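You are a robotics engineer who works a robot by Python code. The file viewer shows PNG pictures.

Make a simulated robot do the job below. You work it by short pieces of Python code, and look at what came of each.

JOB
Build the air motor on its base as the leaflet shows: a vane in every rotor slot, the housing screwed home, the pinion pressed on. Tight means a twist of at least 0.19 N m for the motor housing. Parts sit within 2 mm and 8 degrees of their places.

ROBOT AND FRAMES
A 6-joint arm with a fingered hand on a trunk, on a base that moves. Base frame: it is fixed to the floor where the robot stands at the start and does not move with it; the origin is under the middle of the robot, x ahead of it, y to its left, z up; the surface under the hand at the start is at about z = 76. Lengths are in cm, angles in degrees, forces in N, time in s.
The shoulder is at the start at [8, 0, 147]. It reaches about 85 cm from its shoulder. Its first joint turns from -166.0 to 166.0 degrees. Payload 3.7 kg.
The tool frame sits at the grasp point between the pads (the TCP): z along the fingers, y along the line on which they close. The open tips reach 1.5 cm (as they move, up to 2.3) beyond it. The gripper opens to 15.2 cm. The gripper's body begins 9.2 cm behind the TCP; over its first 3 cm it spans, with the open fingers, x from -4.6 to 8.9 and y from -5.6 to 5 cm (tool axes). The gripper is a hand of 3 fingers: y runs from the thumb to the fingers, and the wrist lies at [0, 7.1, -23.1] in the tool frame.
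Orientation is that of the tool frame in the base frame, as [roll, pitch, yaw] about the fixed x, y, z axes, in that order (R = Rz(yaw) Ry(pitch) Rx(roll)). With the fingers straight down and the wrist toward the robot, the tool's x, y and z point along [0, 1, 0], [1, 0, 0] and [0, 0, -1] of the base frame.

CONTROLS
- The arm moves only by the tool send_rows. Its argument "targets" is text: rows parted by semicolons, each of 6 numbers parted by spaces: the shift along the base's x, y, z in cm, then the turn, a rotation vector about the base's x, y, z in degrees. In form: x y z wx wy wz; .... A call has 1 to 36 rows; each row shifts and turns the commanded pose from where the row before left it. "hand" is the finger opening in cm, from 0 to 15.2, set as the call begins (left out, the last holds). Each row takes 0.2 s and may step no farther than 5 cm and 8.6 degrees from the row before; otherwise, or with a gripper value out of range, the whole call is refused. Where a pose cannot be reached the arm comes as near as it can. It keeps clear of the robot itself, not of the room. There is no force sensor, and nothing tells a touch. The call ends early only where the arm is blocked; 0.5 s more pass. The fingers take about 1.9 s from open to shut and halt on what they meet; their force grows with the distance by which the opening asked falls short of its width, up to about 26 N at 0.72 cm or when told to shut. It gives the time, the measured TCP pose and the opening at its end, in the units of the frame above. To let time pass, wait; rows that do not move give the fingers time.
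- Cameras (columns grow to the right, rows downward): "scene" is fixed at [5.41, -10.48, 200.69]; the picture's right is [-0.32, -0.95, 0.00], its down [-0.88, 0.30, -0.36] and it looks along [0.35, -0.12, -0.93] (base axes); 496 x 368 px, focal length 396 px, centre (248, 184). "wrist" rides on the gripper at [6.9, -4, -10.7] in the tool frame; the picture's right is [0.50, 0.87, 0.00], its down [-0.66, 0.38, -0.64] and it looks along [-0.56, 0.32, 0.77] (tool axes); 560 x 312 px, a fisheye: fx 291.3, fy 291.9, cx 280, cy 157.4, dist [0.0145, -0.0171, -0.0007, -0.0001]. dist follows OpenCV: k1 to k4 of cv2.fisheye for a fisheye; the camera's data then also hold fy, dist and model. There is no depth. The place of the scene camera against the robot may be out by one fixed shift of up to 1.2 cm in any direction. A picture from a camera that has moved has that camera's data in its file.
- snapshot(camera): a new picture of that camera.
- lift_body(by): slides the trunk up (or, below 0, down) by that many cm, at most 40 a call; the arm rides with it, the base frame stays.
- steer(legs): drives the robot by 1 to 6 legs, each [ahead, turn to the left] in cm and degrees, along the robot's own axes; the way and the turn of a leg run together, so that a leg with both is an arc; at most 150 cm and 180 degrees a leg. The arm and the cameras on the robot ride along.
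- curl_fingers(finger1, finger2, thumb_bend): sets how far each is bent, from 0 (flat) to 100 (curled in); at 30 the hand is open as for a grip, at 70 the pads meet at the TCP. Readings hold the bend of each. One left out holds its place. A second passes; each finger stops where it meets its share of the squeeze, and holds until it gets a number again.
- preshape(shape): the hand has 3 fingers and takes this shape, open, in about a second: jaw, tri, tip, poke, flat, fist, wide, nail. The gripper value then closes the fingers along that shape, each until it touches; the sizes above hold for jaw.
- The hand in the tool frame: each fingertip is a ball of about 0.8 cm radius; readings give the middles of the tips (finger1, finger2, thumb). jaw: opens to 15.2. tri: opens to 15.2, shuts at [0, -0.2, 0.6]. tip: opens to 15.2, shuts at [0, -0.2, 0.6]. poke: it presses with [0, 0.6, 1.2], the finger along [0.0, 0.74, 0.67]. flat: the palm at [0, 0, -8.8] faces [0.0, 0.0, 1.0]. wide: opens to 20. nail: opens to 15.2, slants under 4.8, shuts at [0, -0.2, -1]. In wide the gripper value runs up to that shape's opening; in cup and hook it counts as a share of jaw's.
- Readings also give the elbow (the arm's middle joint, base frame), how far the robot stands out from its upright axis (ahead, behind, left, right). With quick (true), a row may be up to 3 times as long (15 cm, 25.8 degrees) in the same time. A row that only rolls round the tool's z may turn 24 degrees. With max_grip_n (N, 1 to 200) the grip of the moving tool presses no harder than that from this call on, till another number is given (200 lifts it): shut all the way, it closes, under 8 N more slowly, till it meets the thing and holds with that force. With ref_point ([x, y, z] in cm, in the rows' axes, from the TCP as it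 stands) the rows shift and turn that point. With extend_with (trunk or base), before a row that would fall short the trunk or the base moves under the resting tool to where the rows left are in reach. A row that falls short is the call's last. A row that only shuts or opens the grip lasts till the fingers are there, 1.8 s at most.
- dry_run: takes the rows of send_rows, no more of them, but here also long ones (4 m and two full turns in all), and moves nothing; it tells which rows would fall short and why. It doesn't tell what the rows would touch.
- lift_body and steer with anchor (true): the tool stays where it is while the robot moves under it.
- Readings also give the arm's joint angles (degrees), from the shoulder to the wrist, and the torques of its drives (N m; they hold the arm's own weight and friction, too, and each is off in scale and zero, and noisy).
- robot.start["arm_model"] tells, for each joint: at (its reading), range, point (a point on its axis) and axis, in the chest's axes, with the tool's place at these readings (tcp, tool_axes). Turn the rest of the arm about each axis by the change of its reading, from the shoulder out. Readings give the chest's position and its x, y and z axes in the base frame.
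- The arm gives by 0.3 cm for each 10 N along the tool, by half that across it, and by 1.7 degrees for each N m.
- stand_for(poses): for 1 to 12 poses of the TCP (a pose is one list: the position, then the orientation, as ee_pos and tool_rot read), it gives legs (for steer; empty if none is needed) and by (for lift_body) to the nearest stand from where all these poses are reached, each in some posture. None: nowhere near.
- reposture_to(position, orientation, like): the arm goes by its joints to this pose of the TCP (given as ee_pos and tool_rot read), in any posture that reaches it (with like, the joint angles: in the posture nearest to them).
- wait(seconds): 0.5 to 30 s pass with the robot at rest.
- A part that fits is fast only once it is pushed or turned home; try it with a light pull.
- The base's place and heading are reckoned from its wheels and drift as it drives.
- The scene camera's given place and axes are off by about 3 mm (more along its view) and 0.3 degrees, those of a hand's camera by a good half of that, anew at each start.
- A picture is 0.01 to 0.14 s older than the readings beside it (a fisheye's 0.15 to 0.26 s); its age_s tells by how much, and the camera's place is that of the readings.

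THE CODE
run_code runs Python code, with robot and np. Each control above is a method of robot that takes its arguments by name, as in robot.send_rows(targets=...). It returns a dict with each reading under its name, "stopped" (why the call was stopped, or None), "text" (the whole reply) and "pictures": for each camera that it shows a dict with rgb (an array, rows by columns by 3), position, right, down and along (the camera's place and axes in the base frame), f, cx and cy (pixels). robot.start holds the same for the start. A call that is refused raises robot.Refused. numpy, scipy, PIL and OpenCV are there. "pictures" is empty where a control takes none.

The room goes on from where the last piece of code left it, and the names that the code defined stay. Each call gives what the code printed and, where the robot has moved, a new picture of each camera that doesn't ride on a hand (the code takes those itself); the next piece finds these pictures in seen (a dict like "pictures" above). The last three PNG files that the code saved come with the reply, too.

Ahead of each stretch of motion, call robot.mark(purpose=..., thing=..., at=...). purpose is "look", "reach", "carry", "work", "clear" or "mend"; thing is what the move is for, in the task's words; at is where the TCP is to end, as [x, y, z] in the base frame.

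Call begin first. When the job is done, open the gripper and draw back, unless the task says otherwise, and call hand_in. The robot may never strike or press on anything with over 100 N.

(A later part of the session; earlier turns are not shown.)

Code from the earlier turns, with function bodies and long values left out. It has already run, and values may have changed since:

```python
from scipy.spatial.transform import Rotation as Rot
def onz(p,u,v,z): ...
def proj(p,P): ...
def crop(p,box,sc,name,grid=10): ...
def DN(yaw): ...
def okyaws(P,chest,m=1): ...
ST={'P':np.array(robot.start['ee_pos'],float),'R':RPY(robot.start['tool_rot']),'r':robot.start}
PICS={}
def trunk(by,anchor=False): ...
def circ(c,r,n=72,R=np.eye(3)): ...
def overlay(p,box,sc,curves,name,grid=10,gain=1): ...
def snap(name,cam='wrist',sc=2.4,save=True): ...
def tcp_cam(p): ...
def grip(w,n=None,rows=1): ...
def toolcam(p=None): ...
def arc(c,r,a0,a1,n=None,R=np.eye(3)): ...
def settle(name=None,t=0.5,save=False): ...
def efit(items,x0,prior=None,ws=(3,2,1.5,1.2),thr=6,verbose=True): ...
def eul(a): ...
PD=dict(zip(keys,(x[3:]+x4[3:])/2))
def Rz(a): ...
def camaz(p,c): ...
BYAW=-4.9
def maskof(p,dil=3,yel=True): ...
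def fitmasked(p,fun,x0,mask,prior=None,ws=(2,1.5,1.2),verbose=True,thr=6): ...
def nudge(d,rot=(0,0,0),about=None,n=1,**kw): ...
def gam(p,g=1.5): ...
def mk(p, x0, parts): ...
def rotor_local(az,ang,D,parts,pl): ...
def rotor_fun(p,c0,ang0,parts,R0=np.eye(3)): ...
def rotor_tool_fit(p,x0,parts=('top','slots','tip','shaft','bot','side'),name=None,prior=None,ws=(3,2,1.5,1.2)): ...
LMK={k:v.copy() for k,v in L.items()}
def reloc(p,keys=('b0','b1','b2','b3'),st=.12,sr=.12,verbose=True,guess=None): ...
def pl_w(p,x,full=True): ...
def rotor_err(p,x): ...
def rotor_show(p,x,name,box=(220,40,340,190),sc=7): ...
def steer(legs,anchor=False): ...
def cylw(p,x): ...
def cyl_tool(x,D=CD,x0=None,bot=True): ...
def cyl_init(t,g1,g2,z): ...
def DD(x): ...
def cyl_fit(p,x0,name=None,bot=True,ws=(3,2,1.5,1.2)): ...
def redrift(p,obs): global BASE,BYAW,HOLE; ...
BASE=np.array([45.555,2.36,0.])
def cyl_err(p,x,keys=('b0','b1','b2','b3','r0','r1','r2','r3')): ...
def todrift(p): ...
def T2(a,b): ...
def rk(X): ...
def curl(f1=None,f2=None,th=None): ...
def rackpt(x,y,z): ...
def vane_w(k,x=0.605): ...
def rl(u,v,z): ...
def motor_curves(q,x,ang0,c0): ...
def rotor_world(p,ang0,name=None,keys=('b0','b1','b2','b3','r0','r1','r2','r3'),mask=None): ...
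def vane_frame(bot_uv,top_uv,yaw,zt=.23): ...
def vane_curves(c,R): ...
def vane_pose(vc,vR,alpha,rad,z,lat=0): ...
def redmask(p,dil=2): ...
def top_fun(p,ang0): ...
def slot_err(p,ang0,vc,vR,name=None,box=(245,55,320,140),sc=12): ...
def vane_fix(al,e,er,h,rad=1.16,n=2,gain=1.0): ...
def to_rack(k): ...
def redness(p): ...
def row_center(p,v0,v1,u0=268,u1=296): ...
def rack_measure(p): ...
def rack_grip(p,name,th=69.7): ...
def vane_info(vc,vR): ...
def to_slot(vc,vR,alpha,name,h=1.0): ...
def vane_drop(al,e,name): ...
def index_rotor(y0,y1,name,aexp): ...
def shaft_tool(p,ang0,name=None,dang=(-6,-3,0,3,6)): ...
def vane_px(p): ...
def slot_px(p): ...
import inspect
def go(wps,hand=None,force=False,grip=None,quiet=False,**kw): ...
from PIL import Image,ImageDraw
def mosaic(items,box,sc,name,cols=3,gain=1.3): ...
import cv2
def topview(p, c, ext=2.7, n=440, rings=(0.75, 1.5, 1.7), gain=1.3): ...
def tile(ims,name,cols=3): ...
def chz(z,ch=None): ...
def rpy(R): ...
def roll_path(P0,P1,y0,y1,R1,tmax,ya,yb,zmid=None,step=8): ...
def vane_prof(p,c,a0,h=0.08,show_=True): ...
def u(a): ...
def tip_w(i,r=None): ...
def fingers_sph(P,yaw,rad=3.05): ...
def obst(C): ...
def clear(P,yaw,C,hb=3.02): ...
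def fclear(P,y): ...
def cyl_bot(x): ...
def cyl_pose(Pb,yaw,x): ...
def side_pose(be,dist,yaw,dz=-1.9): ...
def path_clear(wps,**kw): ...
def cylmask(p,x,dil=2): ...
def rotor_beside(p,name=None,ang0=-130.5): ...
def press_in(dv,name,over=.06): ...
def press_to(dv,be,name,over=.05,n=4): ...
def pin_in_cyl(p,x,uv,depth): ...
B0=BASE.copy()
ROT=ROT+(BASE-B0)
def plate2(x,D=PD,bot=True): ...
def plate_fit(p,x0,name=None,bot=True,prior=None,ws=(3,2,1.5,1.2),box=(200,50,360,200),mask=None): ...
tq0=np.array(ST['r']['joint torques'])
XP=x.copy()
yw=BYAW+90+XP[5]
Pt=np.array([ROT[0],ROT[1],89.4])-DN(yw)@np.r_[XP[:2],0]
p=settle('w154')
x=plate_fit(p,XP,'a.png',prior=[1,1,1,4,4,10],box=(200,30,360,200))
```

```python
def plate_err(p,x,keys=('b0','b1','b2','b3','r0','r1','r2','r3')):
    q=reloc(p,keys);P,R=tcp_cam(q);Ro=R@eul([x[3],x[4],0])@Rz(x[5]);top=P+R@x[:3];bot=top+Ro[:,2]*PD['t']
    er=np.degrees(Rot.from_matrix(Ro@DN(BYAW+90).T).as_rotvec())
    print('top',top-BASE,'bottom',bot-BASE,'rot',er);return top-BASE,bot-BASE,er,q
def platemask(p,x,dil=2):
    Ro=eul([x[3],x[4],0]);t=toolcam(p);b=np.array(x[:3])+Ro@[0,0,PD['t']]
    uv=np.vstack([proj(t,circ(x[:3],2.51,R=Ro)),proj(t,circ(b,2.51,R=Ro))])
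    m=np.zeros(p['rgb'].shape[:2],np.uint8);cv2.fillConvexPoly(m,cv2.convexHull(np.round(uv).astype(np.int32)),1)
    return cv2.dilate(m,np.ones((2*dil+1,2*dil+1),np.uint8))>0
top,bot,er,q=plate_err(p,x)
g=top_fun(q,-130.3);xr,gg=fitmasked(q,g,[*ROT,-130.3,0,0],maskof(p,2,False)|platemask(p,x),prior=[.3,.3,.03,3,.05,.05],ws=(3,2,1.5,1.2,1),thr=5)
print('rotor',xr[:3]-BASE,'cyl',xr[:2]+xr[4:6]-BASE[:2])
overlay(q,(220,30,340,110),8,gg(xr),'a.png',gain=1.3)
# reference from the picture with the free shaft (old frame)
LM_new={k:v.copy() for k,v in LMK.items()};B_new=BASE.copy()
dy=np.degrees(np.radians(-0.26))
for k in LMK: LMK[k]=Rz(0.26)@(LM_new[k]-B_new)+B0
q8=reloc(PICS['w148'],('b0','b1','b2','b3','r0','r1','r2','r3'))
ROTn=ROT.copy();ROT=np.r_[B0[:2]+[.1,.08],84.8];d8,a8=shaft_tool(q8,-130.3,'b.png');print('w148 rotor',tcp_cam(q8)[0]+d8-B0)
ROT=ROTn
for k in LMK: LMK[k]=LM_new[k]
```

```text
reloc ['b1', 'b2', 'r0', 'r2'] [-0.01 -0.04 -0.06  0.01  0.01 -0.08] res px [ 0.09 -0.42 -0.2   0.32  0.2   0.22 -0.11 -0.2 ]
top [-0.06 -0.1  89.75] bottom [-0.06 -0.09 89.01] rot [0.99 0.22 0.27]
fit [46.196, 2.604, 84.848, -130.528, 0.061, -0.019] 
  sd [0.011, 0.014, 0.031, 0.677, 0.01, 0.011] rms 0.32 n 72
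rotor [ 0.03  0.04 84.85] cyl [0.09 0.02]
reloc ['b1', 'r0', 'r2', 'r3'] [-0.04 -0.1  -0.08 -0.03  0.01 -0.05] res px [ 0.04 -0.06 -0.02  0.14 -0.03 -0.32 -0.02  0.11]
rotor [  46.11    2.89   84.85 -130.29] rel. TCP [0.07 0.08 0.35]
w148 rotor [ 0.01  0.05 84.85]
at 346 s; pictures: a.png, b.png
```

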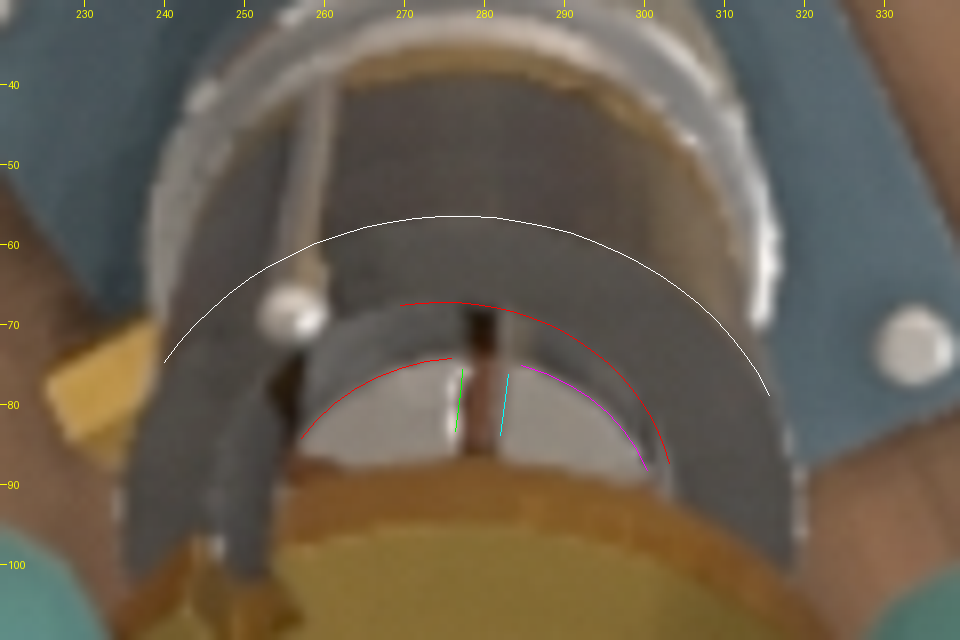

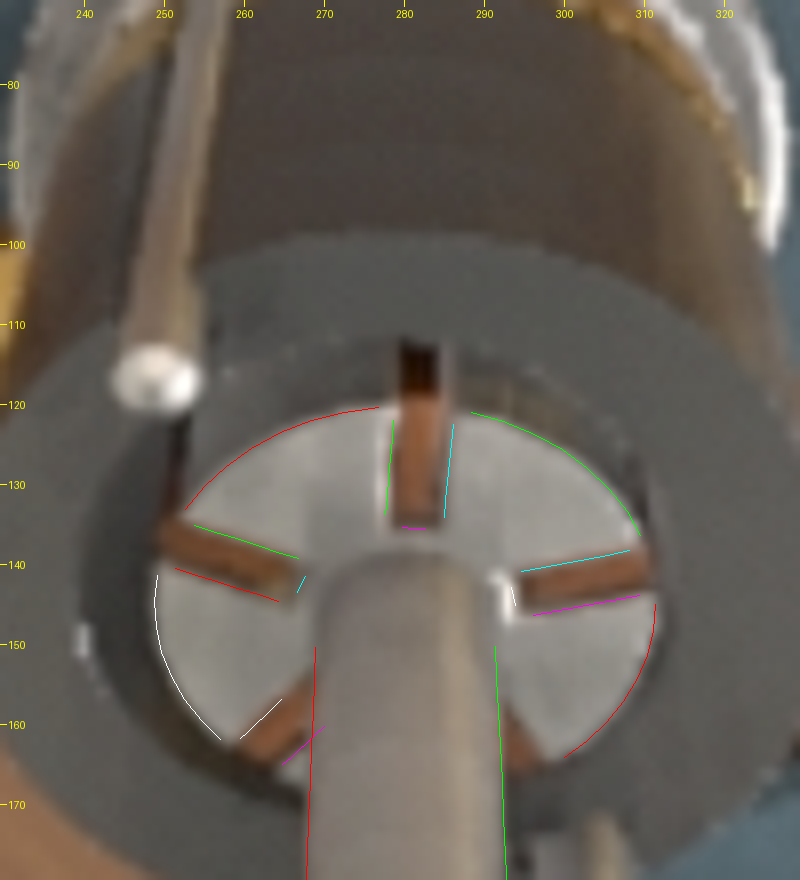

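```python
nudge([.08,.14,-.5],rot=(-.4,-.1,0),n=2,quiet=True)
p=settle('w155');x=plate_fit(p,x,'a.png',prior=[1,1,1,4,4,10],box=(200,30,360,200));top,bot,er,q=plate_err(p,x)
g=top_fun(q,-130.3);xr,gg=fitmasked(q,g,[*ROT,-130.3,0,0],maskof(p,2,False)|platemask(p,x),prior=[.3,.3,.03,3,.05,.05],ws=(3,2,1.5,1.2,1),thr=5)
print('rotor',xr[:3]-BASE,'cyl',xr[:2]+xr[4:6]-BASE[:2])
```

```text
check True rows 2 margin 11.6 qend [ -19.67   -0.37    0.    112.53  -41.44 -103.05 -109.11]
  cmd [46.25  2.77 88.9 ] err [-0.02 -0.07 -0.15] rot err [-0.    0.02 -0.05]
t 347.7 pos [46.25, 2.71, 88.77] rot [-179.7, -0.1, -154.2] w 4.01 stop None 
  q [-19.5, -0.3, 0.0, 112.3, -41.2, -102.9, -109.1] tq [0.32, 6.14, 0.88, 5.23, -0.63, 0.27, 0.06] 
  tips [[2.44, 1.48, -0.98], [-2.53, 1.35, -0.98], [0.01, -3.14, -0.77]] chest [7.98, -0.53, 139.43] [7.99, -0.46, 0.2]
  tcp by cam [46.17  2.8  88.85]
fit [0.0, -0.143, -0.446, -2.307, 0.045, 121.493] 
  sd [0.014, 0.009, 0.024, 0.316, 0.376, 0.207] rms 0.40 n 138
reloc ['b1', 'b2', 'r0', 'r2'] [-0.   -0.07 -0.05  0.02 -0.   -0.06] res px [ 0.1  -0.57 -0.45  0.23  0.41  0.24 -0.12 -0.12]
top [ 0.07  0.03 89.24] bottom [ 0.06  0.05 88.51] rot [ 1.8   1.08 -0.04]
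fit [46.197, 2.615, 84.834, -131.74, 0.048, -0.03] 
  sd [0.013, 0.016, 0.039, 0.742, 0.012, 0.013] rms 0.34 n 65
rotor [ 0.03  0.05 84.83] cyl [0.08 0.02]
at 348 s; pictures: scene, a.png
```

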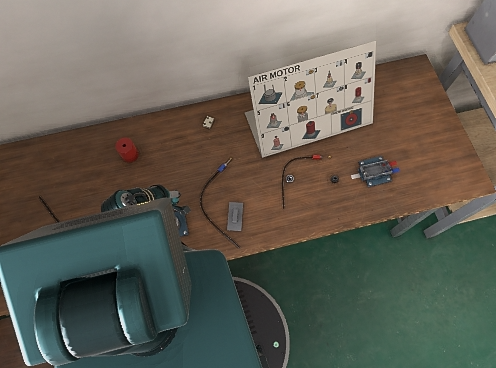

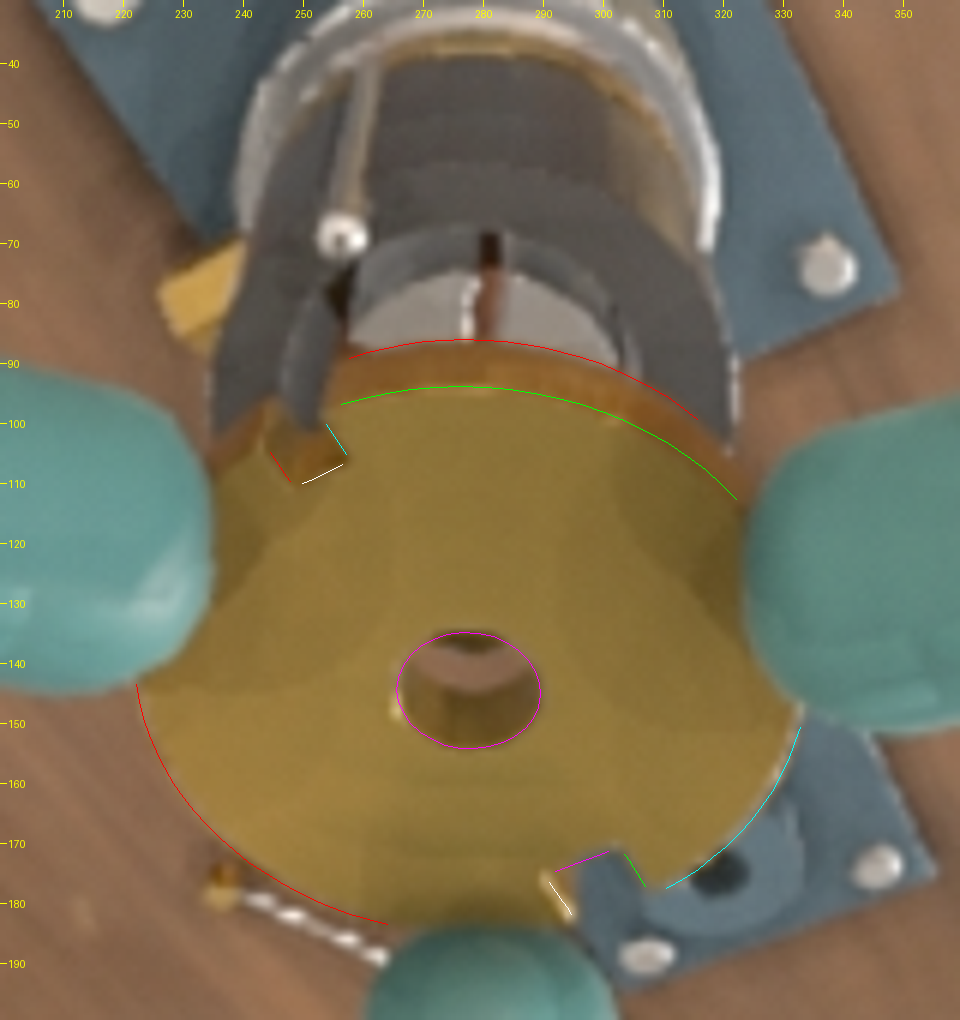

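```python
tq0=np.array(ST['r']['joint torques'])
Rr=Rot.from_rotvec(np.radians([-1.4,-1.2,0])).as_matrix()@ST['R']
P0=ST['P']+ST['R']@x[:3]-Rr@x[:3]+[-.02,0,0]
go([(P0+[0,0,-.1],Rr),(P0+[0,0,-1.3],Rr)],vs=.28,ease=False,quiet=True)
p=snap('w156',save=False);x=plate_fit(p,x,'a.png',prior=[1,1,1,4,4,10],box=(200,30,360,200));top,bot,er,q=plate_err(p,x);print(np.array(p['r']['joint torques'])-tq0)
```

```text
check True rows 5 margin 12.8 qend [ -21.01   -1.38    0.    110.23  -42.88 -100.56 -105.91]
  cmd [46.23  2.76 87.6 ] err [ 0.02 -0.06 -0.09] rot err [0.36 0.38 0.05]
fit [-0.001, -0.151, -0.442, -2.463, 0.58, 121.613] 
  sd [0.015, 0.009, 0.025, 0.285, 0.321, 0.195] rms 0.40 n 119
reloc ['b1', 'b2', 'r0', 'r2', 'r3'] [ 0.06 -0.02  0.04  0.03 -0.02 -0.07] res px [ 0.04 -0.31 -0.08  0.15  0.42  0.1  -0.03 -0.25 -0.24  0.24]
top [ 0.07  0.05 87.91] bottom [ 0.06  0.06 87.18] rot [ 0.47  0.69 -0.16]
[-0.22 -0.14 -0.1   0.4   0.02  0.02  0.02]
at 349 s; pictures: scene, a.png
```

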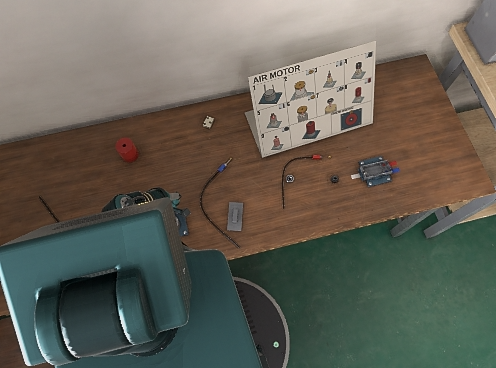

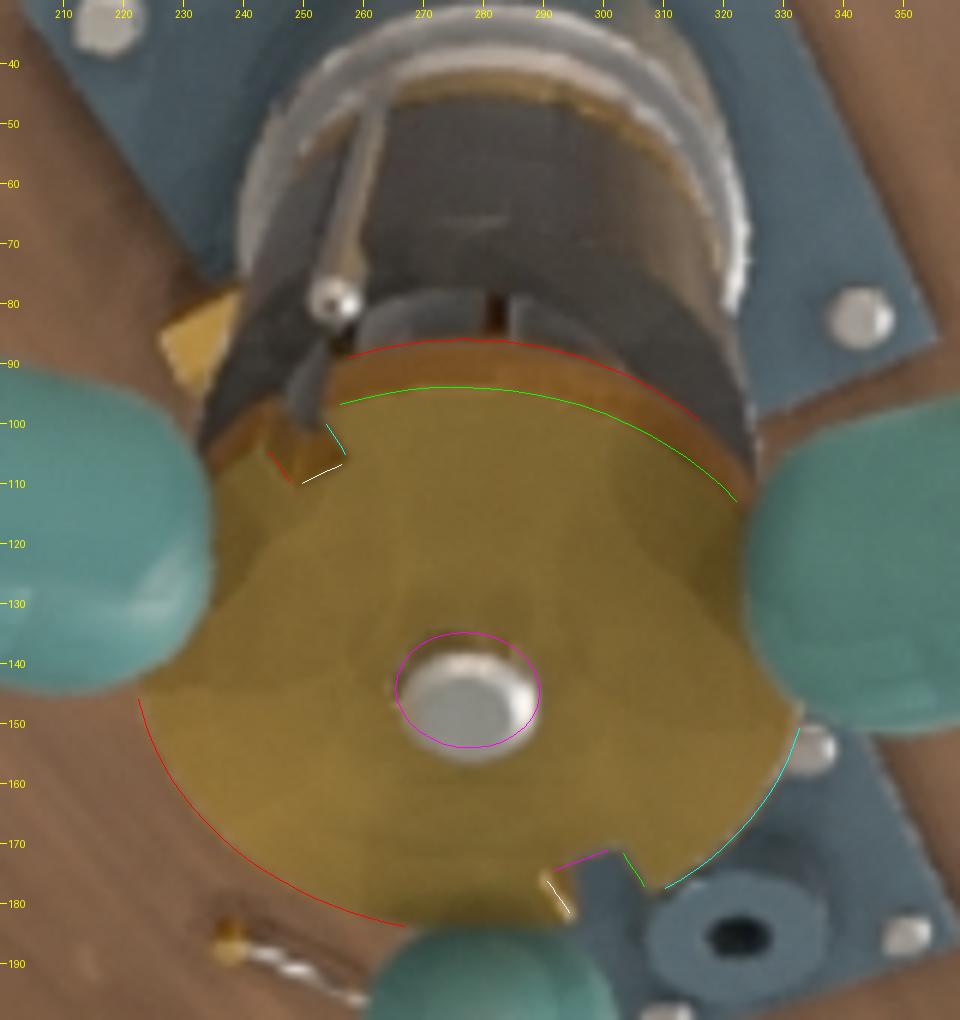

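```python
nudge([.03,0,-1.2],rot=(0,-.4,.4),about=x[:3],n=3,quiet=True)
p=snap('w157',save=False);x=plate_fit(p,x,'a.png',prior=[1,1,1,4,4,10],box=(200,50,360,220));top,bot,er,q=plate_err(p,x);print(np.array(p['r']['joint torques'])-tq0)
crop(gam(p,1.4),(235,75,275,120),18,'b.png',grid=5)
```

```text
check True rows 3 margin 15.2 qend [ -21.14   -2.02    0.    108.23  -42.63  -98.14 -104.07]
  cmd [46.27  2.76 86.4 ] err [ 0.1  -0.01 -0.14] rot err [0.08 0.2  0.04]
fit [-0.002, -0.145, -0.43, -2.353, 0.747, 121.563] 
  sd [0.015, 0.01, 0.025, 0.324, 0.317, 0.212] rms 0.40 n 128
reloc ['b1', 'b2', 'r0', 'r2', 'r3'] [ 0.02 -0.08 -0.04 -0.02  0.01 -0.28] res px [ 0.04 -0.32 -0.05  0.36  0.12  0.09 -0.14 -0.16 -0.03  0.01]
top [ 0.08  0.01 86.74] bottom [ 0.08  0.01 86.01] rot [0.12 0.35 0.23]
[-0.36 -0.4  -0.17  0.28 -0.09  0.07  0.  ]
at 350 s; pictures: scene, a.png, b.png
```

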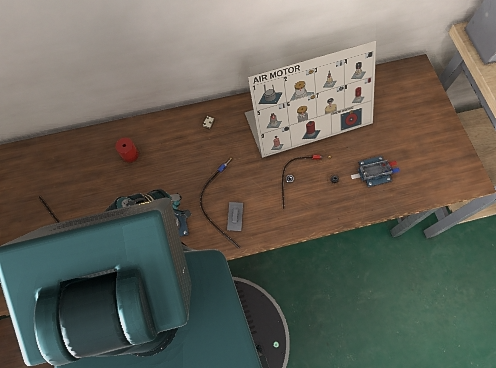

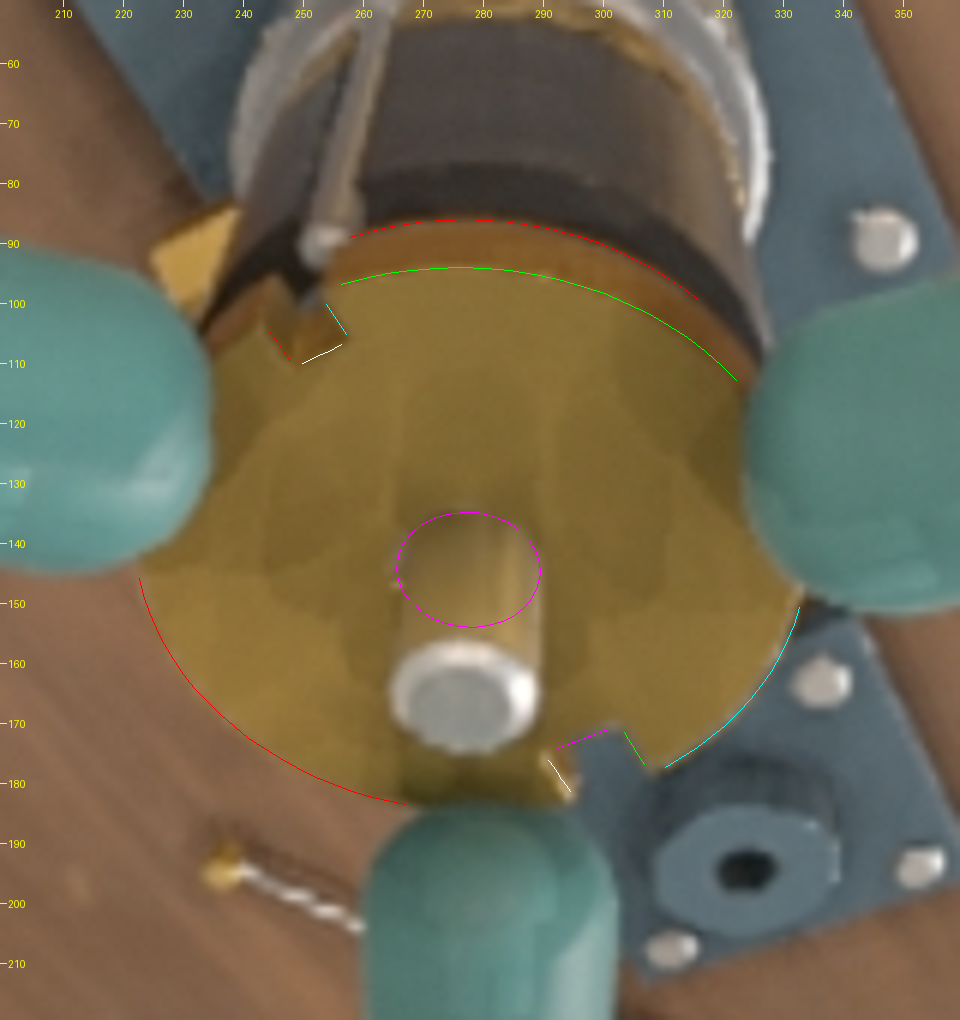

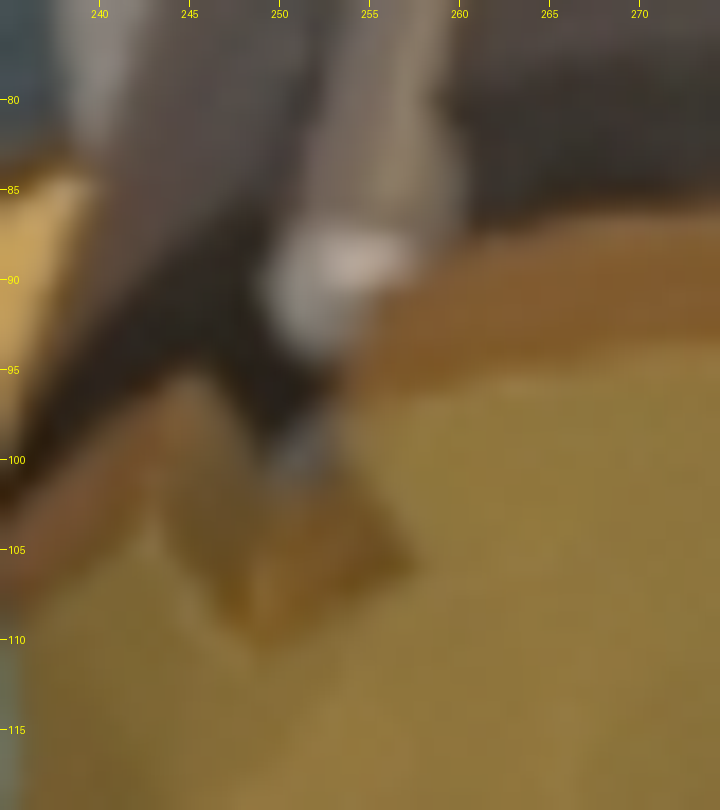

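```python
for zt in (85.6,85.75): print(zt,pin_in_cyl(p,x,(253.5,91),top[2]-zt))
```

```text
85.6 [-2.34 -0.01  1.14]
85.75 [-2.39 -0.07  0.99]
at 350 s; pictures: none, as the robot has not moved
```

```python
go([(ST['P']+[0,.05,-.15],ST['R']),(ST['P']+[0,.05,-1.2],ST['R'])],vs=.22,ease=False,quiet=True)
p=snap('w158',save=False);x=plate_fit(p,x,'a.png',prior=[1,1,1,4,4,10],box=(200,50,360,220));top,bot,er,q=plate_err(p,x);print(np.array(p['r']['joint torques'])-tq0)
```

```text
check True rows 6 margin 17.1 qend [ -21.2    -2.24    0.    105.84  -42.42  -96.27 -102.24]
  cmd [46.27  2.81 85.2 ] err [ 0.04 -0.1   0.13] rot err [ 0.04  0.29 -0.06]
fit [0.014, -0.213, -0.511, -1.733, 1.41, 121.891] 
  sd [0.017, 0.012, 0.029, 0.329, 0.405, 0.277] rms 0.45 n 128
reloc ['b1', 'r0', 'r2', 'r3'] [-0.07 -0.07  0.01  0.01  0.03 -0.1 ] res px [ 0.02 -0.11  0.1  -0.04 -0.36  0.06  0.07  0.08]
top [ 0.01 -0.03 85.85] bottom [-0.   -0.04 85.12] rot [-0.86  0.73 -0.03]
[-0.44  1.33 -0.03 -0.46  0.28  0.67  0.32]
at 352 s; pictures: scene, a.png
```

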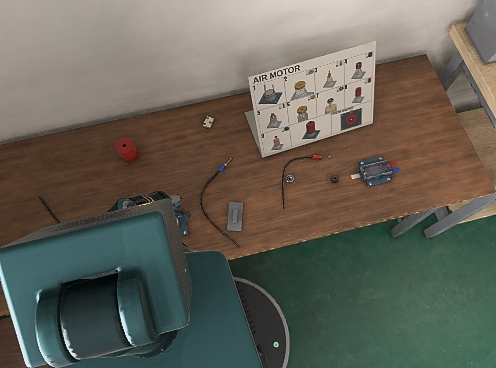

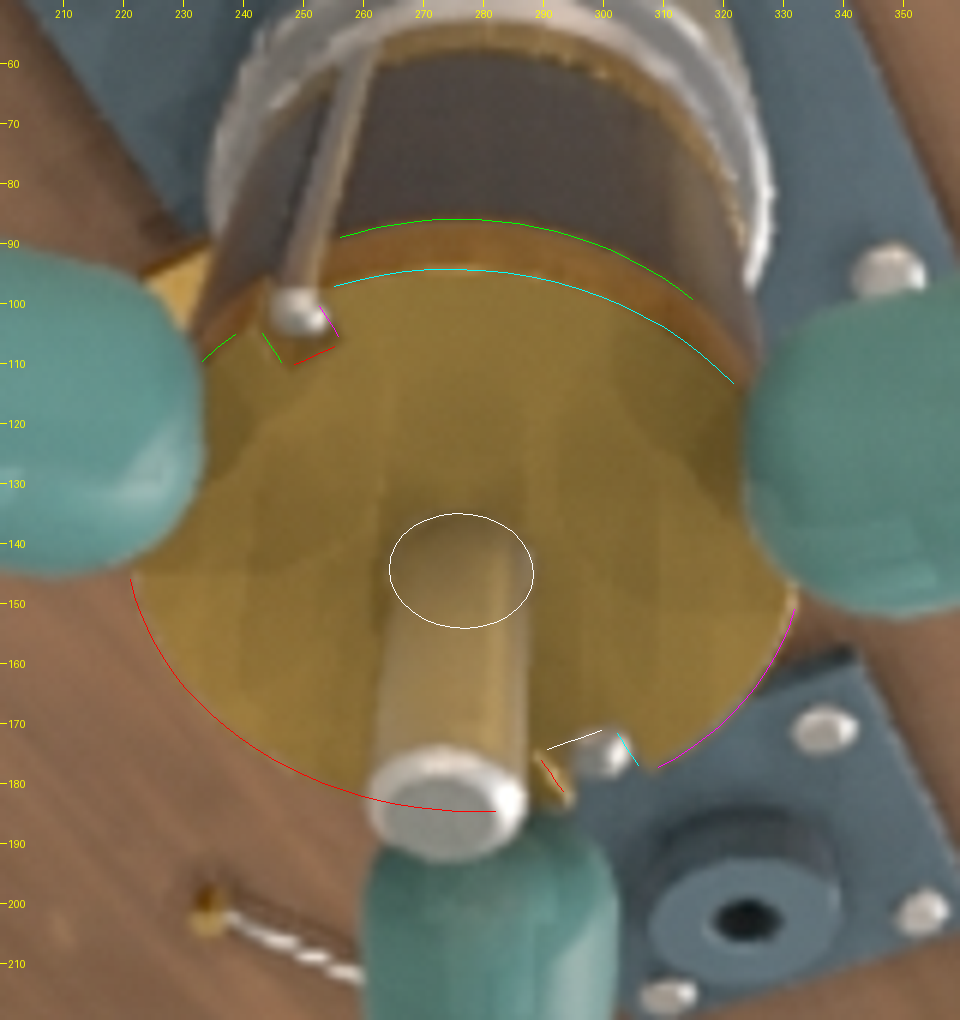

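```python
robot.mark(purpose='clear',thing='second end plate',at=[46.2,2.7,91])
go([(ST['P']+[0,0,-.1],ST['R'])],hand=5.8,quiet=True)
p=settle('w159');x=plate_fit(p,x+[0,.1,.1,0,0,0],'a.png',prior=[1,1,1,4,4,10],box=(200,50,360,220));top,bot,er,q=plate_err(p,x)
```

```text
check True rows 1 margin 18.9 qend [ -21.27   -2.13    0.    105.46  -42.41  -96.11 -102.01]
  cmd [46.27  2.81 85.1 ] err [ 0.12 -0.15  0.11] rot err [0.08 0.2  0.04]
t 353.2 pos [46.33, 2.7, 85.11] rot [-177.9, 0.6, -153.6] w 5.63 stop None 
  q [-20.9, -2.0, 0.0, 105.3, -42.1, -95.9, -102.4] tq [0.33, 5.23, 0.93, 5.3, -0.6, 0.23, 0.05] 
  tips [[3.45, 1.87, -0.18], [-3.21, 1.9, -0.36], [-0.02, -3.74, -0.27]] chest [8.0, -0.59, 139.65] [7.99, -0.46, 0.2]
  tcp by cam [46.3   2.88 85.01]
fit [0.114, -0.156, -0.733, -1.701, 1.108, 121.42] 
  sd [0.01, 0.007, 0.017, 0.223, 0.236, 0.199] rms 0.40 n 156
reloc ['b1', 'r0', 'r2', 'r3'] [-0.09 -0.13 -0.04  0.03 -0.   -0.15] res px [ 0.1  -0.17  0.4   0.53 -0.37 -0.1  -0.15  0.02]
top [ 0.01  0.01 85.71] bottom [ 0.01  0.   84.98] rot [-0.7   0.27  0.45]
at 353 s; pictures: scene, a.png
```

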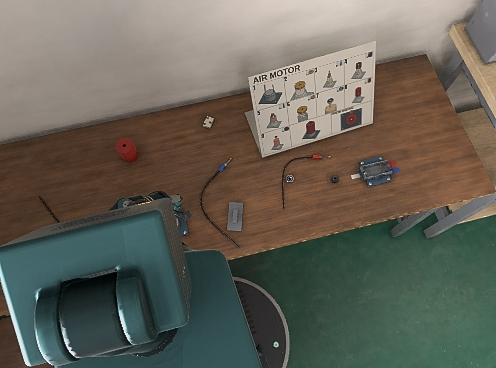

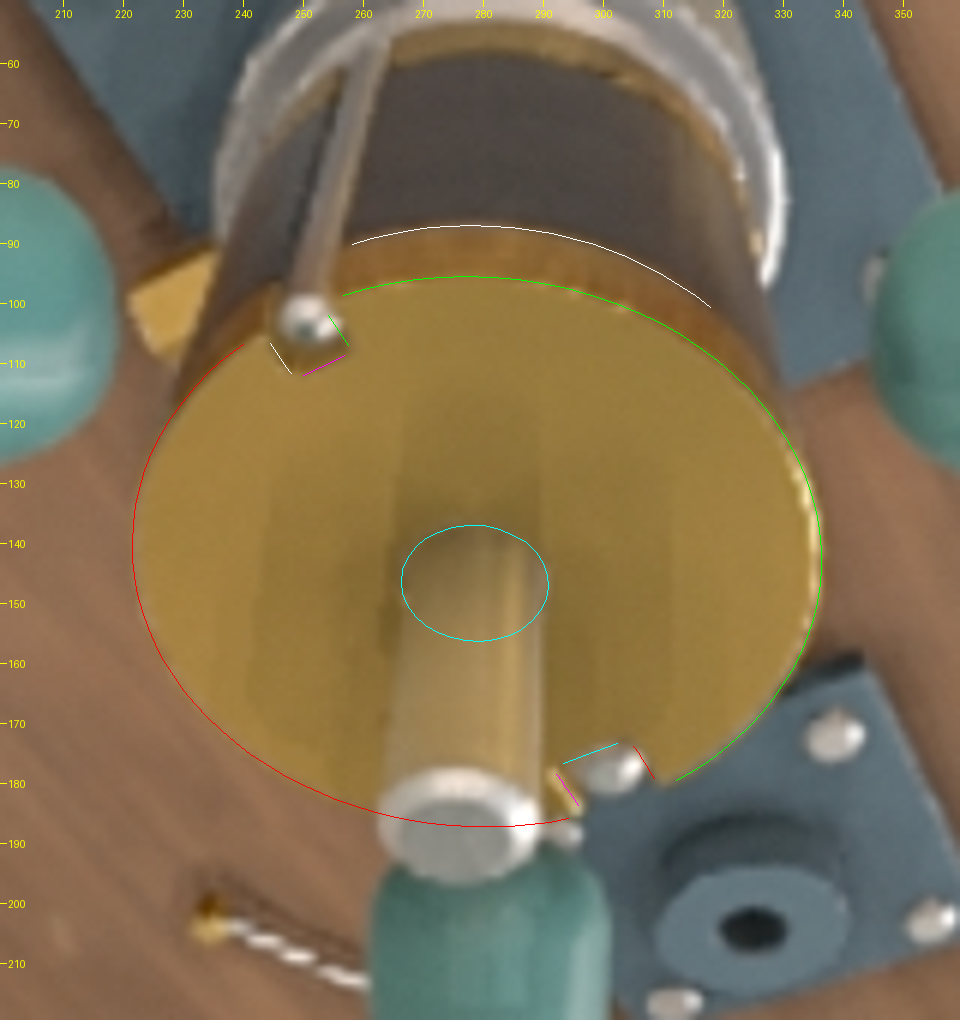

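```python
mosaic(['w157','w158','w159'],(240,70,330,115),6,'a.png',cols=1,gain=1.7)
s=snap('s10',cam='scene',save=False) if 'cam' in inspect.signature(snap).parameters else None
crop(s,(270,150,350,205),12,'b.png',grid=10)
for k in ('w35','w36','w37','w3','w4','w5','w19'):
    q=PICS[k];print(k,q['position'])
```

```text
w35 [ 53.38   2.07 103.04]
w36 [ 55.89 -69.66 103.09]
w37 [ 52.01 -93.05  93.58]
w3 [ 33.49 -44.46  94.82]
w4 [ 30.97 -38.03  89.3 ]
w5 [ 30.97 -37.97  88.23]
w19 [ 53.3    1.61 103.01]
at 353 s; pictures: a.png, b.png
```

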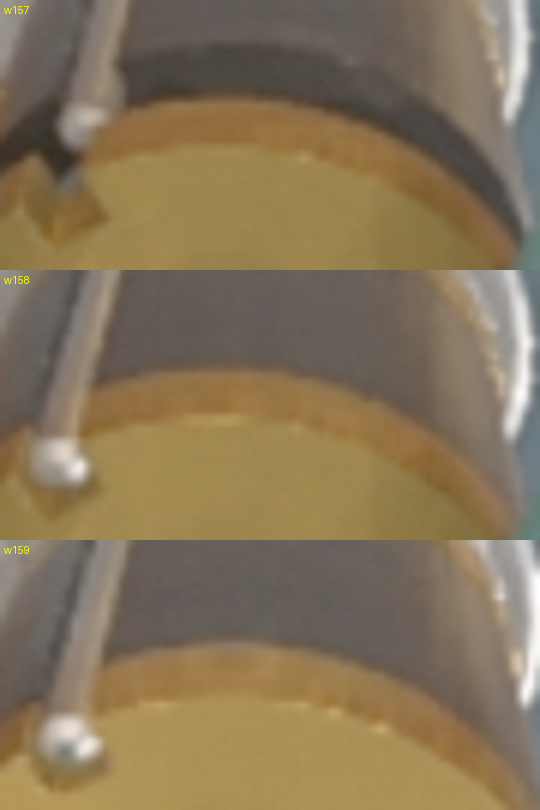

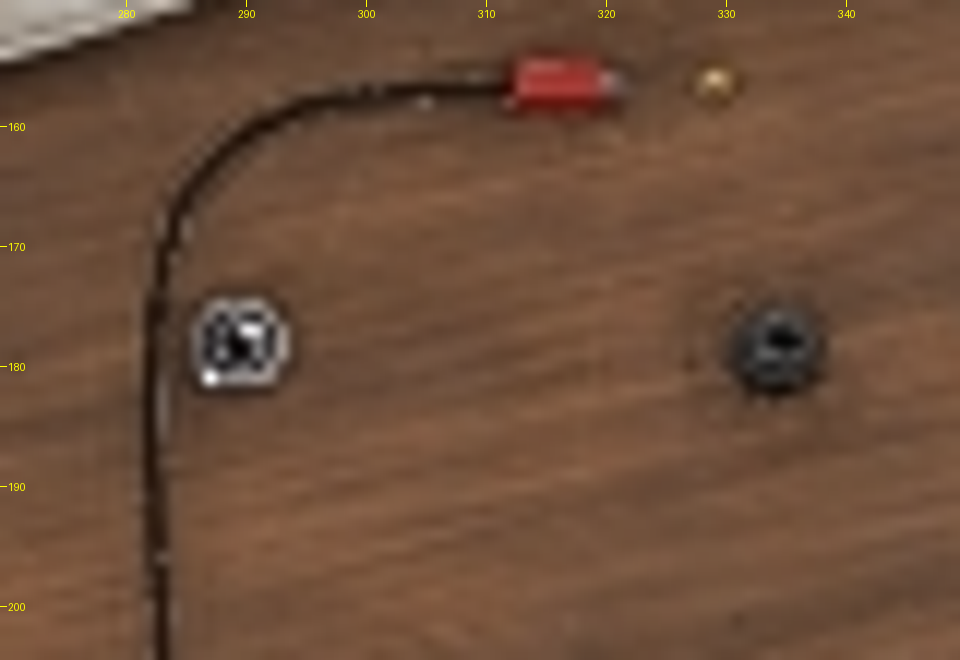

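```python
for z in (126,129,132,135):
    print(z,[(nm,okyaws(np.array(P),chz(z),m=3)) for nm,P in (('bear',(48.53,-39.68,76.35)),('bear hi',(48.53,-39.68,81)),('seat',(46.2,2.6,85.8)),('over',(46.2,2.6,90)))])
print(okyaws(np.array((48.53,-39.68,89)),chz(139.5),m=3))
Image.open('w4.png').save('a.png');Image.open('w3.png').save('b.png')
```

```text
126 [('bear', [(-130, -30), (110, 210)]), ('bear hi', [(-130, -30), (110, 200)]), ('seat', [(-70, -40), (230, 260)]), ('over', [(-60, -60), (250, 260)])]
129 [('bear', [(-130, -40), (120, 210)]), ('bear hi', [(-130, -20), (100, 210)]), ('seat', [(-70, -20), (220, 260)]), ('over', [(-70, -40), (230, 260)])]
132 [('bear', [(-130, -60), (140, 210)]), ('bear hi', [(-130, -30), (110, 210)]), ('seat', [(-70, -20), (210, 260)]), ('over', [(-70, -30), (220, 260)])]
135 [('bear', [(-130, -70), (150, 210)]), ('bear hi', [(-130, -50), (130, 210)]), ('seat', [(-70, -10), (200, 260)]), ('over', [(-70, -20), (210, 260)])]
[(-130, -30), (110, 210)]
at 353 s; pictures: a.png, b.png
```

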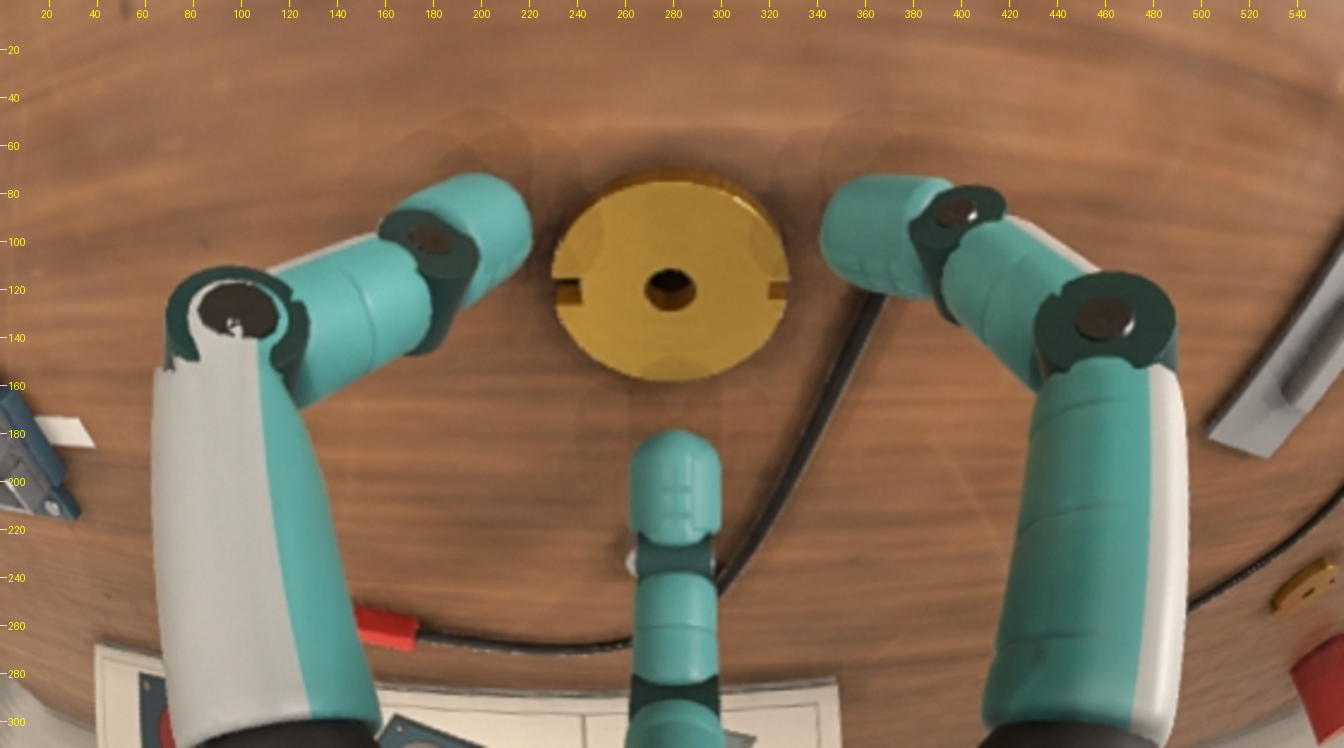

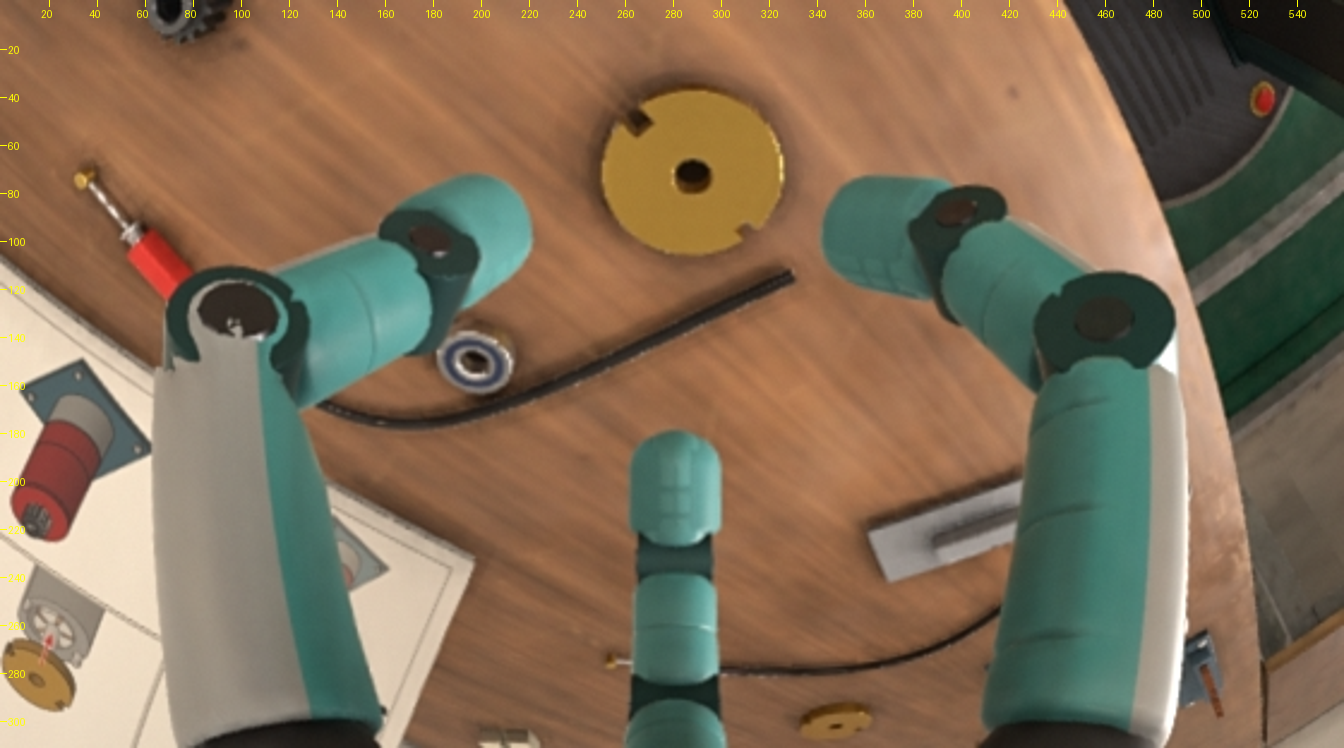

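```python
PB=np.array([48.53,-39.6,76.85])
robot.mark(purpose='reach',thing='bearing',at=[48.5,-39.6,76.5])
go([((46.27,2.81,88.5),206.5),((46.3,2.0,90.6),207),((46.8,-8,91),200),((48.3,-34,88.5),168),((48.53,-39.6,86.5),163)],vs=4,quiet=True)
trunk(-6.5)
p=snap('w160');crop(gam(p,1.2),(220,40,340,160),8,'a.png',grid=10)
```

```text
check True rows 13 margin 11.2 qend [  43.21   32.04    0.     59.01  -36.84  -74.47 -111.16]
  cmd [ 48.53 -39.6   86.5 ] err [-0.11  0.02 -0.08] rot err [ 0.1  -0.03  0.1 ]
t 357.8 pos [48.52, -39.7, 79.68] rot [179.8, 0.0, 163.1] w 5.83 stop None 
  q [43.4, 32.2, 0.0, 59.0, -36.4, -74.5, -111.6] tq [0.29, 14.76, 0.85, 4.86, -0.58, 0.37, 0.11] 
  tips [[3.16, 1.93, -0.44], [-3.21, 1.9, -0.36], [0.01, -3.66, -0.23]] chest [8.03, -0.5, 132.92] [7.99, -0.46, 0.2]
  cmd [ 48.53 -39.6   80.  ] err [-0.01 -0.1  -0.32]
at 358 s; pictures: scene, w160.png, a.png
```

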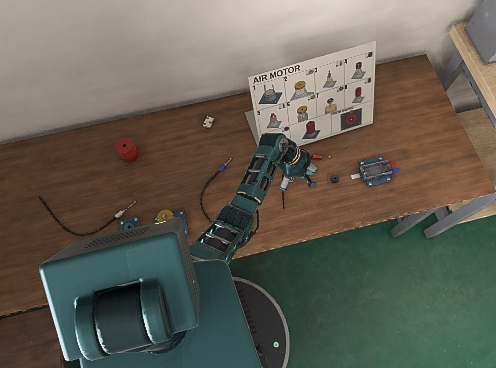

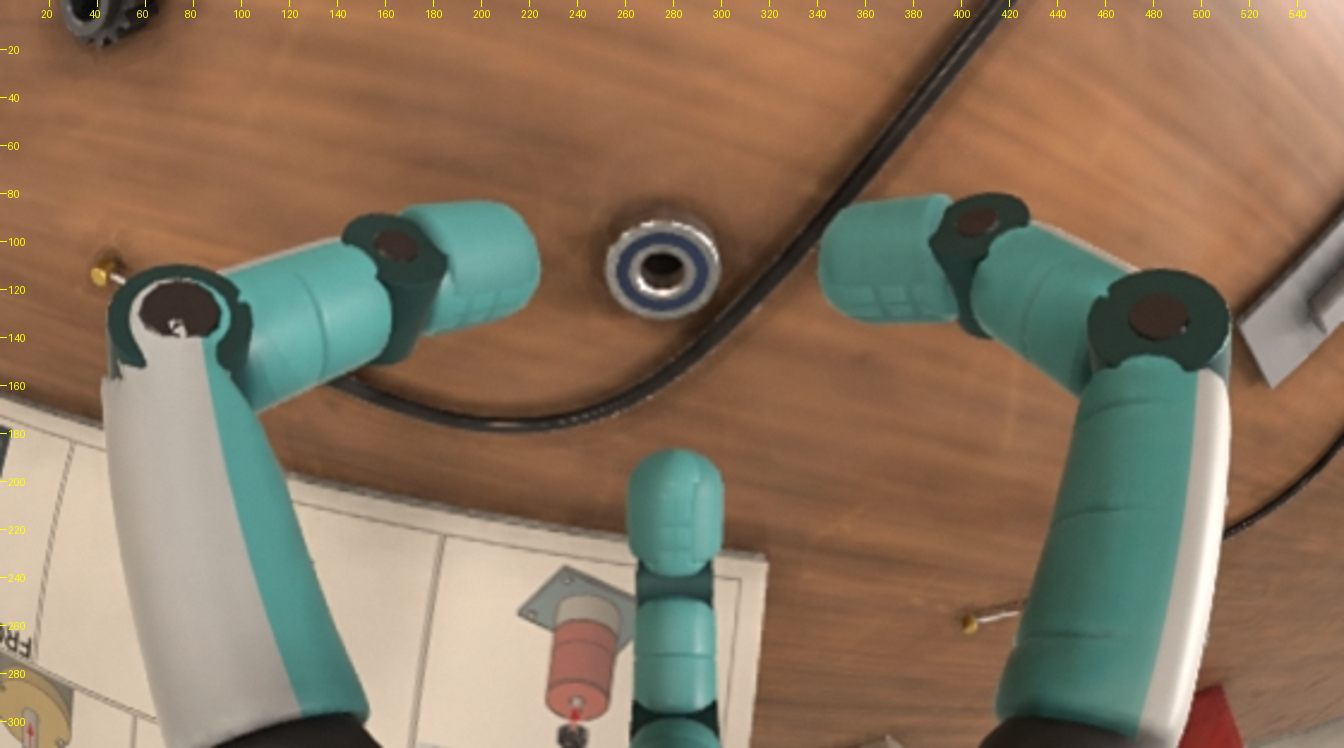

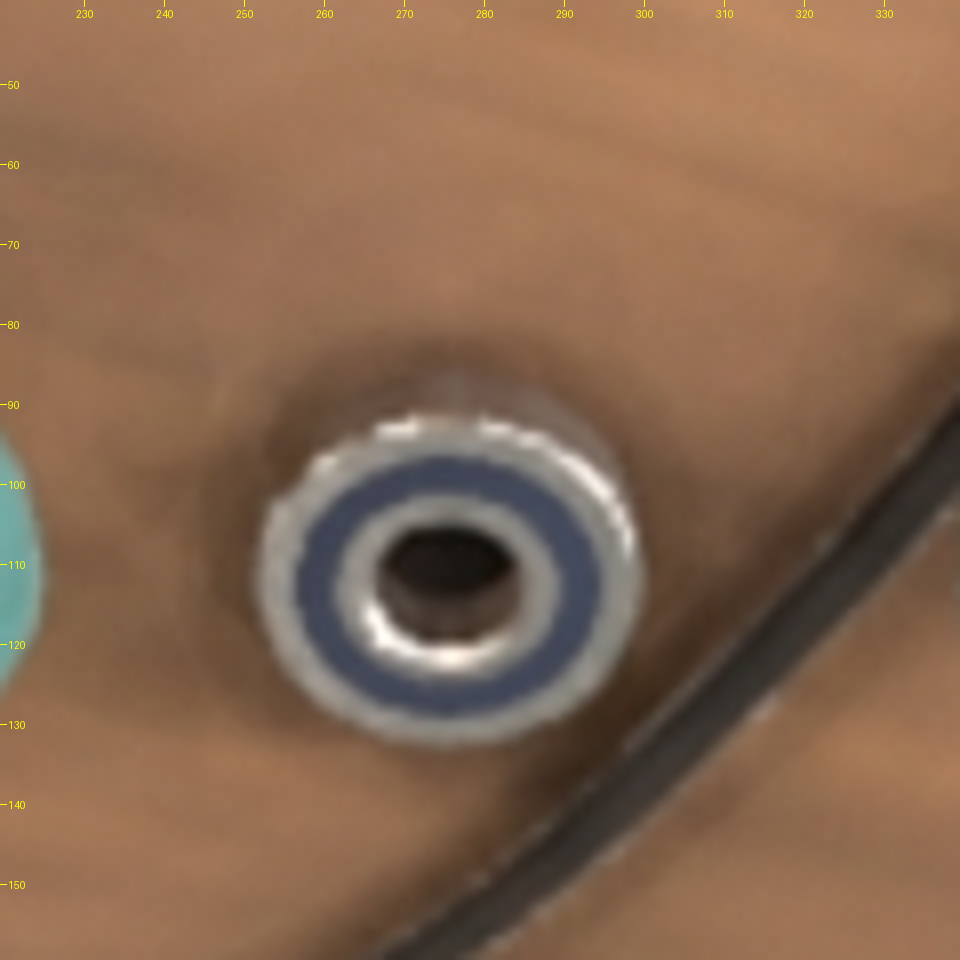

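```python
P_,R_=tcp_cam(p);az=camaz(p,PB);ZT=76.12
def bf(x):
    c=np.array([x[0],x[1],ZT+x[3]])
    return [arc(c,x[2],az+70,az+290,40),circ(c,x[4],40),circ(c,x[5],30),arc(c,x[6],az-70,az+70,14),arc([x[0],x[1],ZT],x[2],az-45,az+45,14)]
c0=onz(p,275.5,112.5,76.85)
xb=efit([(p,bf)],[c0[0],c0[1],1.3,.75,1.05,.77,.5],None,(3,2,1.5,1.2),4,True)
overlay(p,(240,70,320,150),11,bf(xb),'a.png',gain=1.3)
cb=np.array([xb[0],xb[1],ZT+xb[3]]);print(cb-P_)
for uv in [(400,22),(370,58),(340,91),(320,114),(300,135),(280,151),(260,165),(230,175.5),(200,176)]:
    w=onz(p,*uv,ZT+.25)-cb;print(uv,'r %.2f az %.0f'%(np.hypot(*w[:2]),np.degrees(np.arctan2(w[1],w[0]))))
```

```text
fit [48.899, -39.738, 1.305, 0.758, 1.057, 0.76, 0.534] 
  sd [0.011, 0.003, 0.005, 0.02, 0.003, 0.004, 0.005] rms 0.26 n 129
[ 0.46 -0.14 -3.02]
(400, 22) r 8.28 az 143
(370, 58) r 5.92 az 136
(340, 91) r 3.74 az 121
(320, 114) r 2.57 az 95
(300, 135) r 2.34 az 51
(280, 151) r 3.08 az 18
(260, 165) r 4.37 az -1
(230, 175.5) r 6.07 az -18
(200, 176) r 7.45 az -32
at 358 s; pictures: a.png
```

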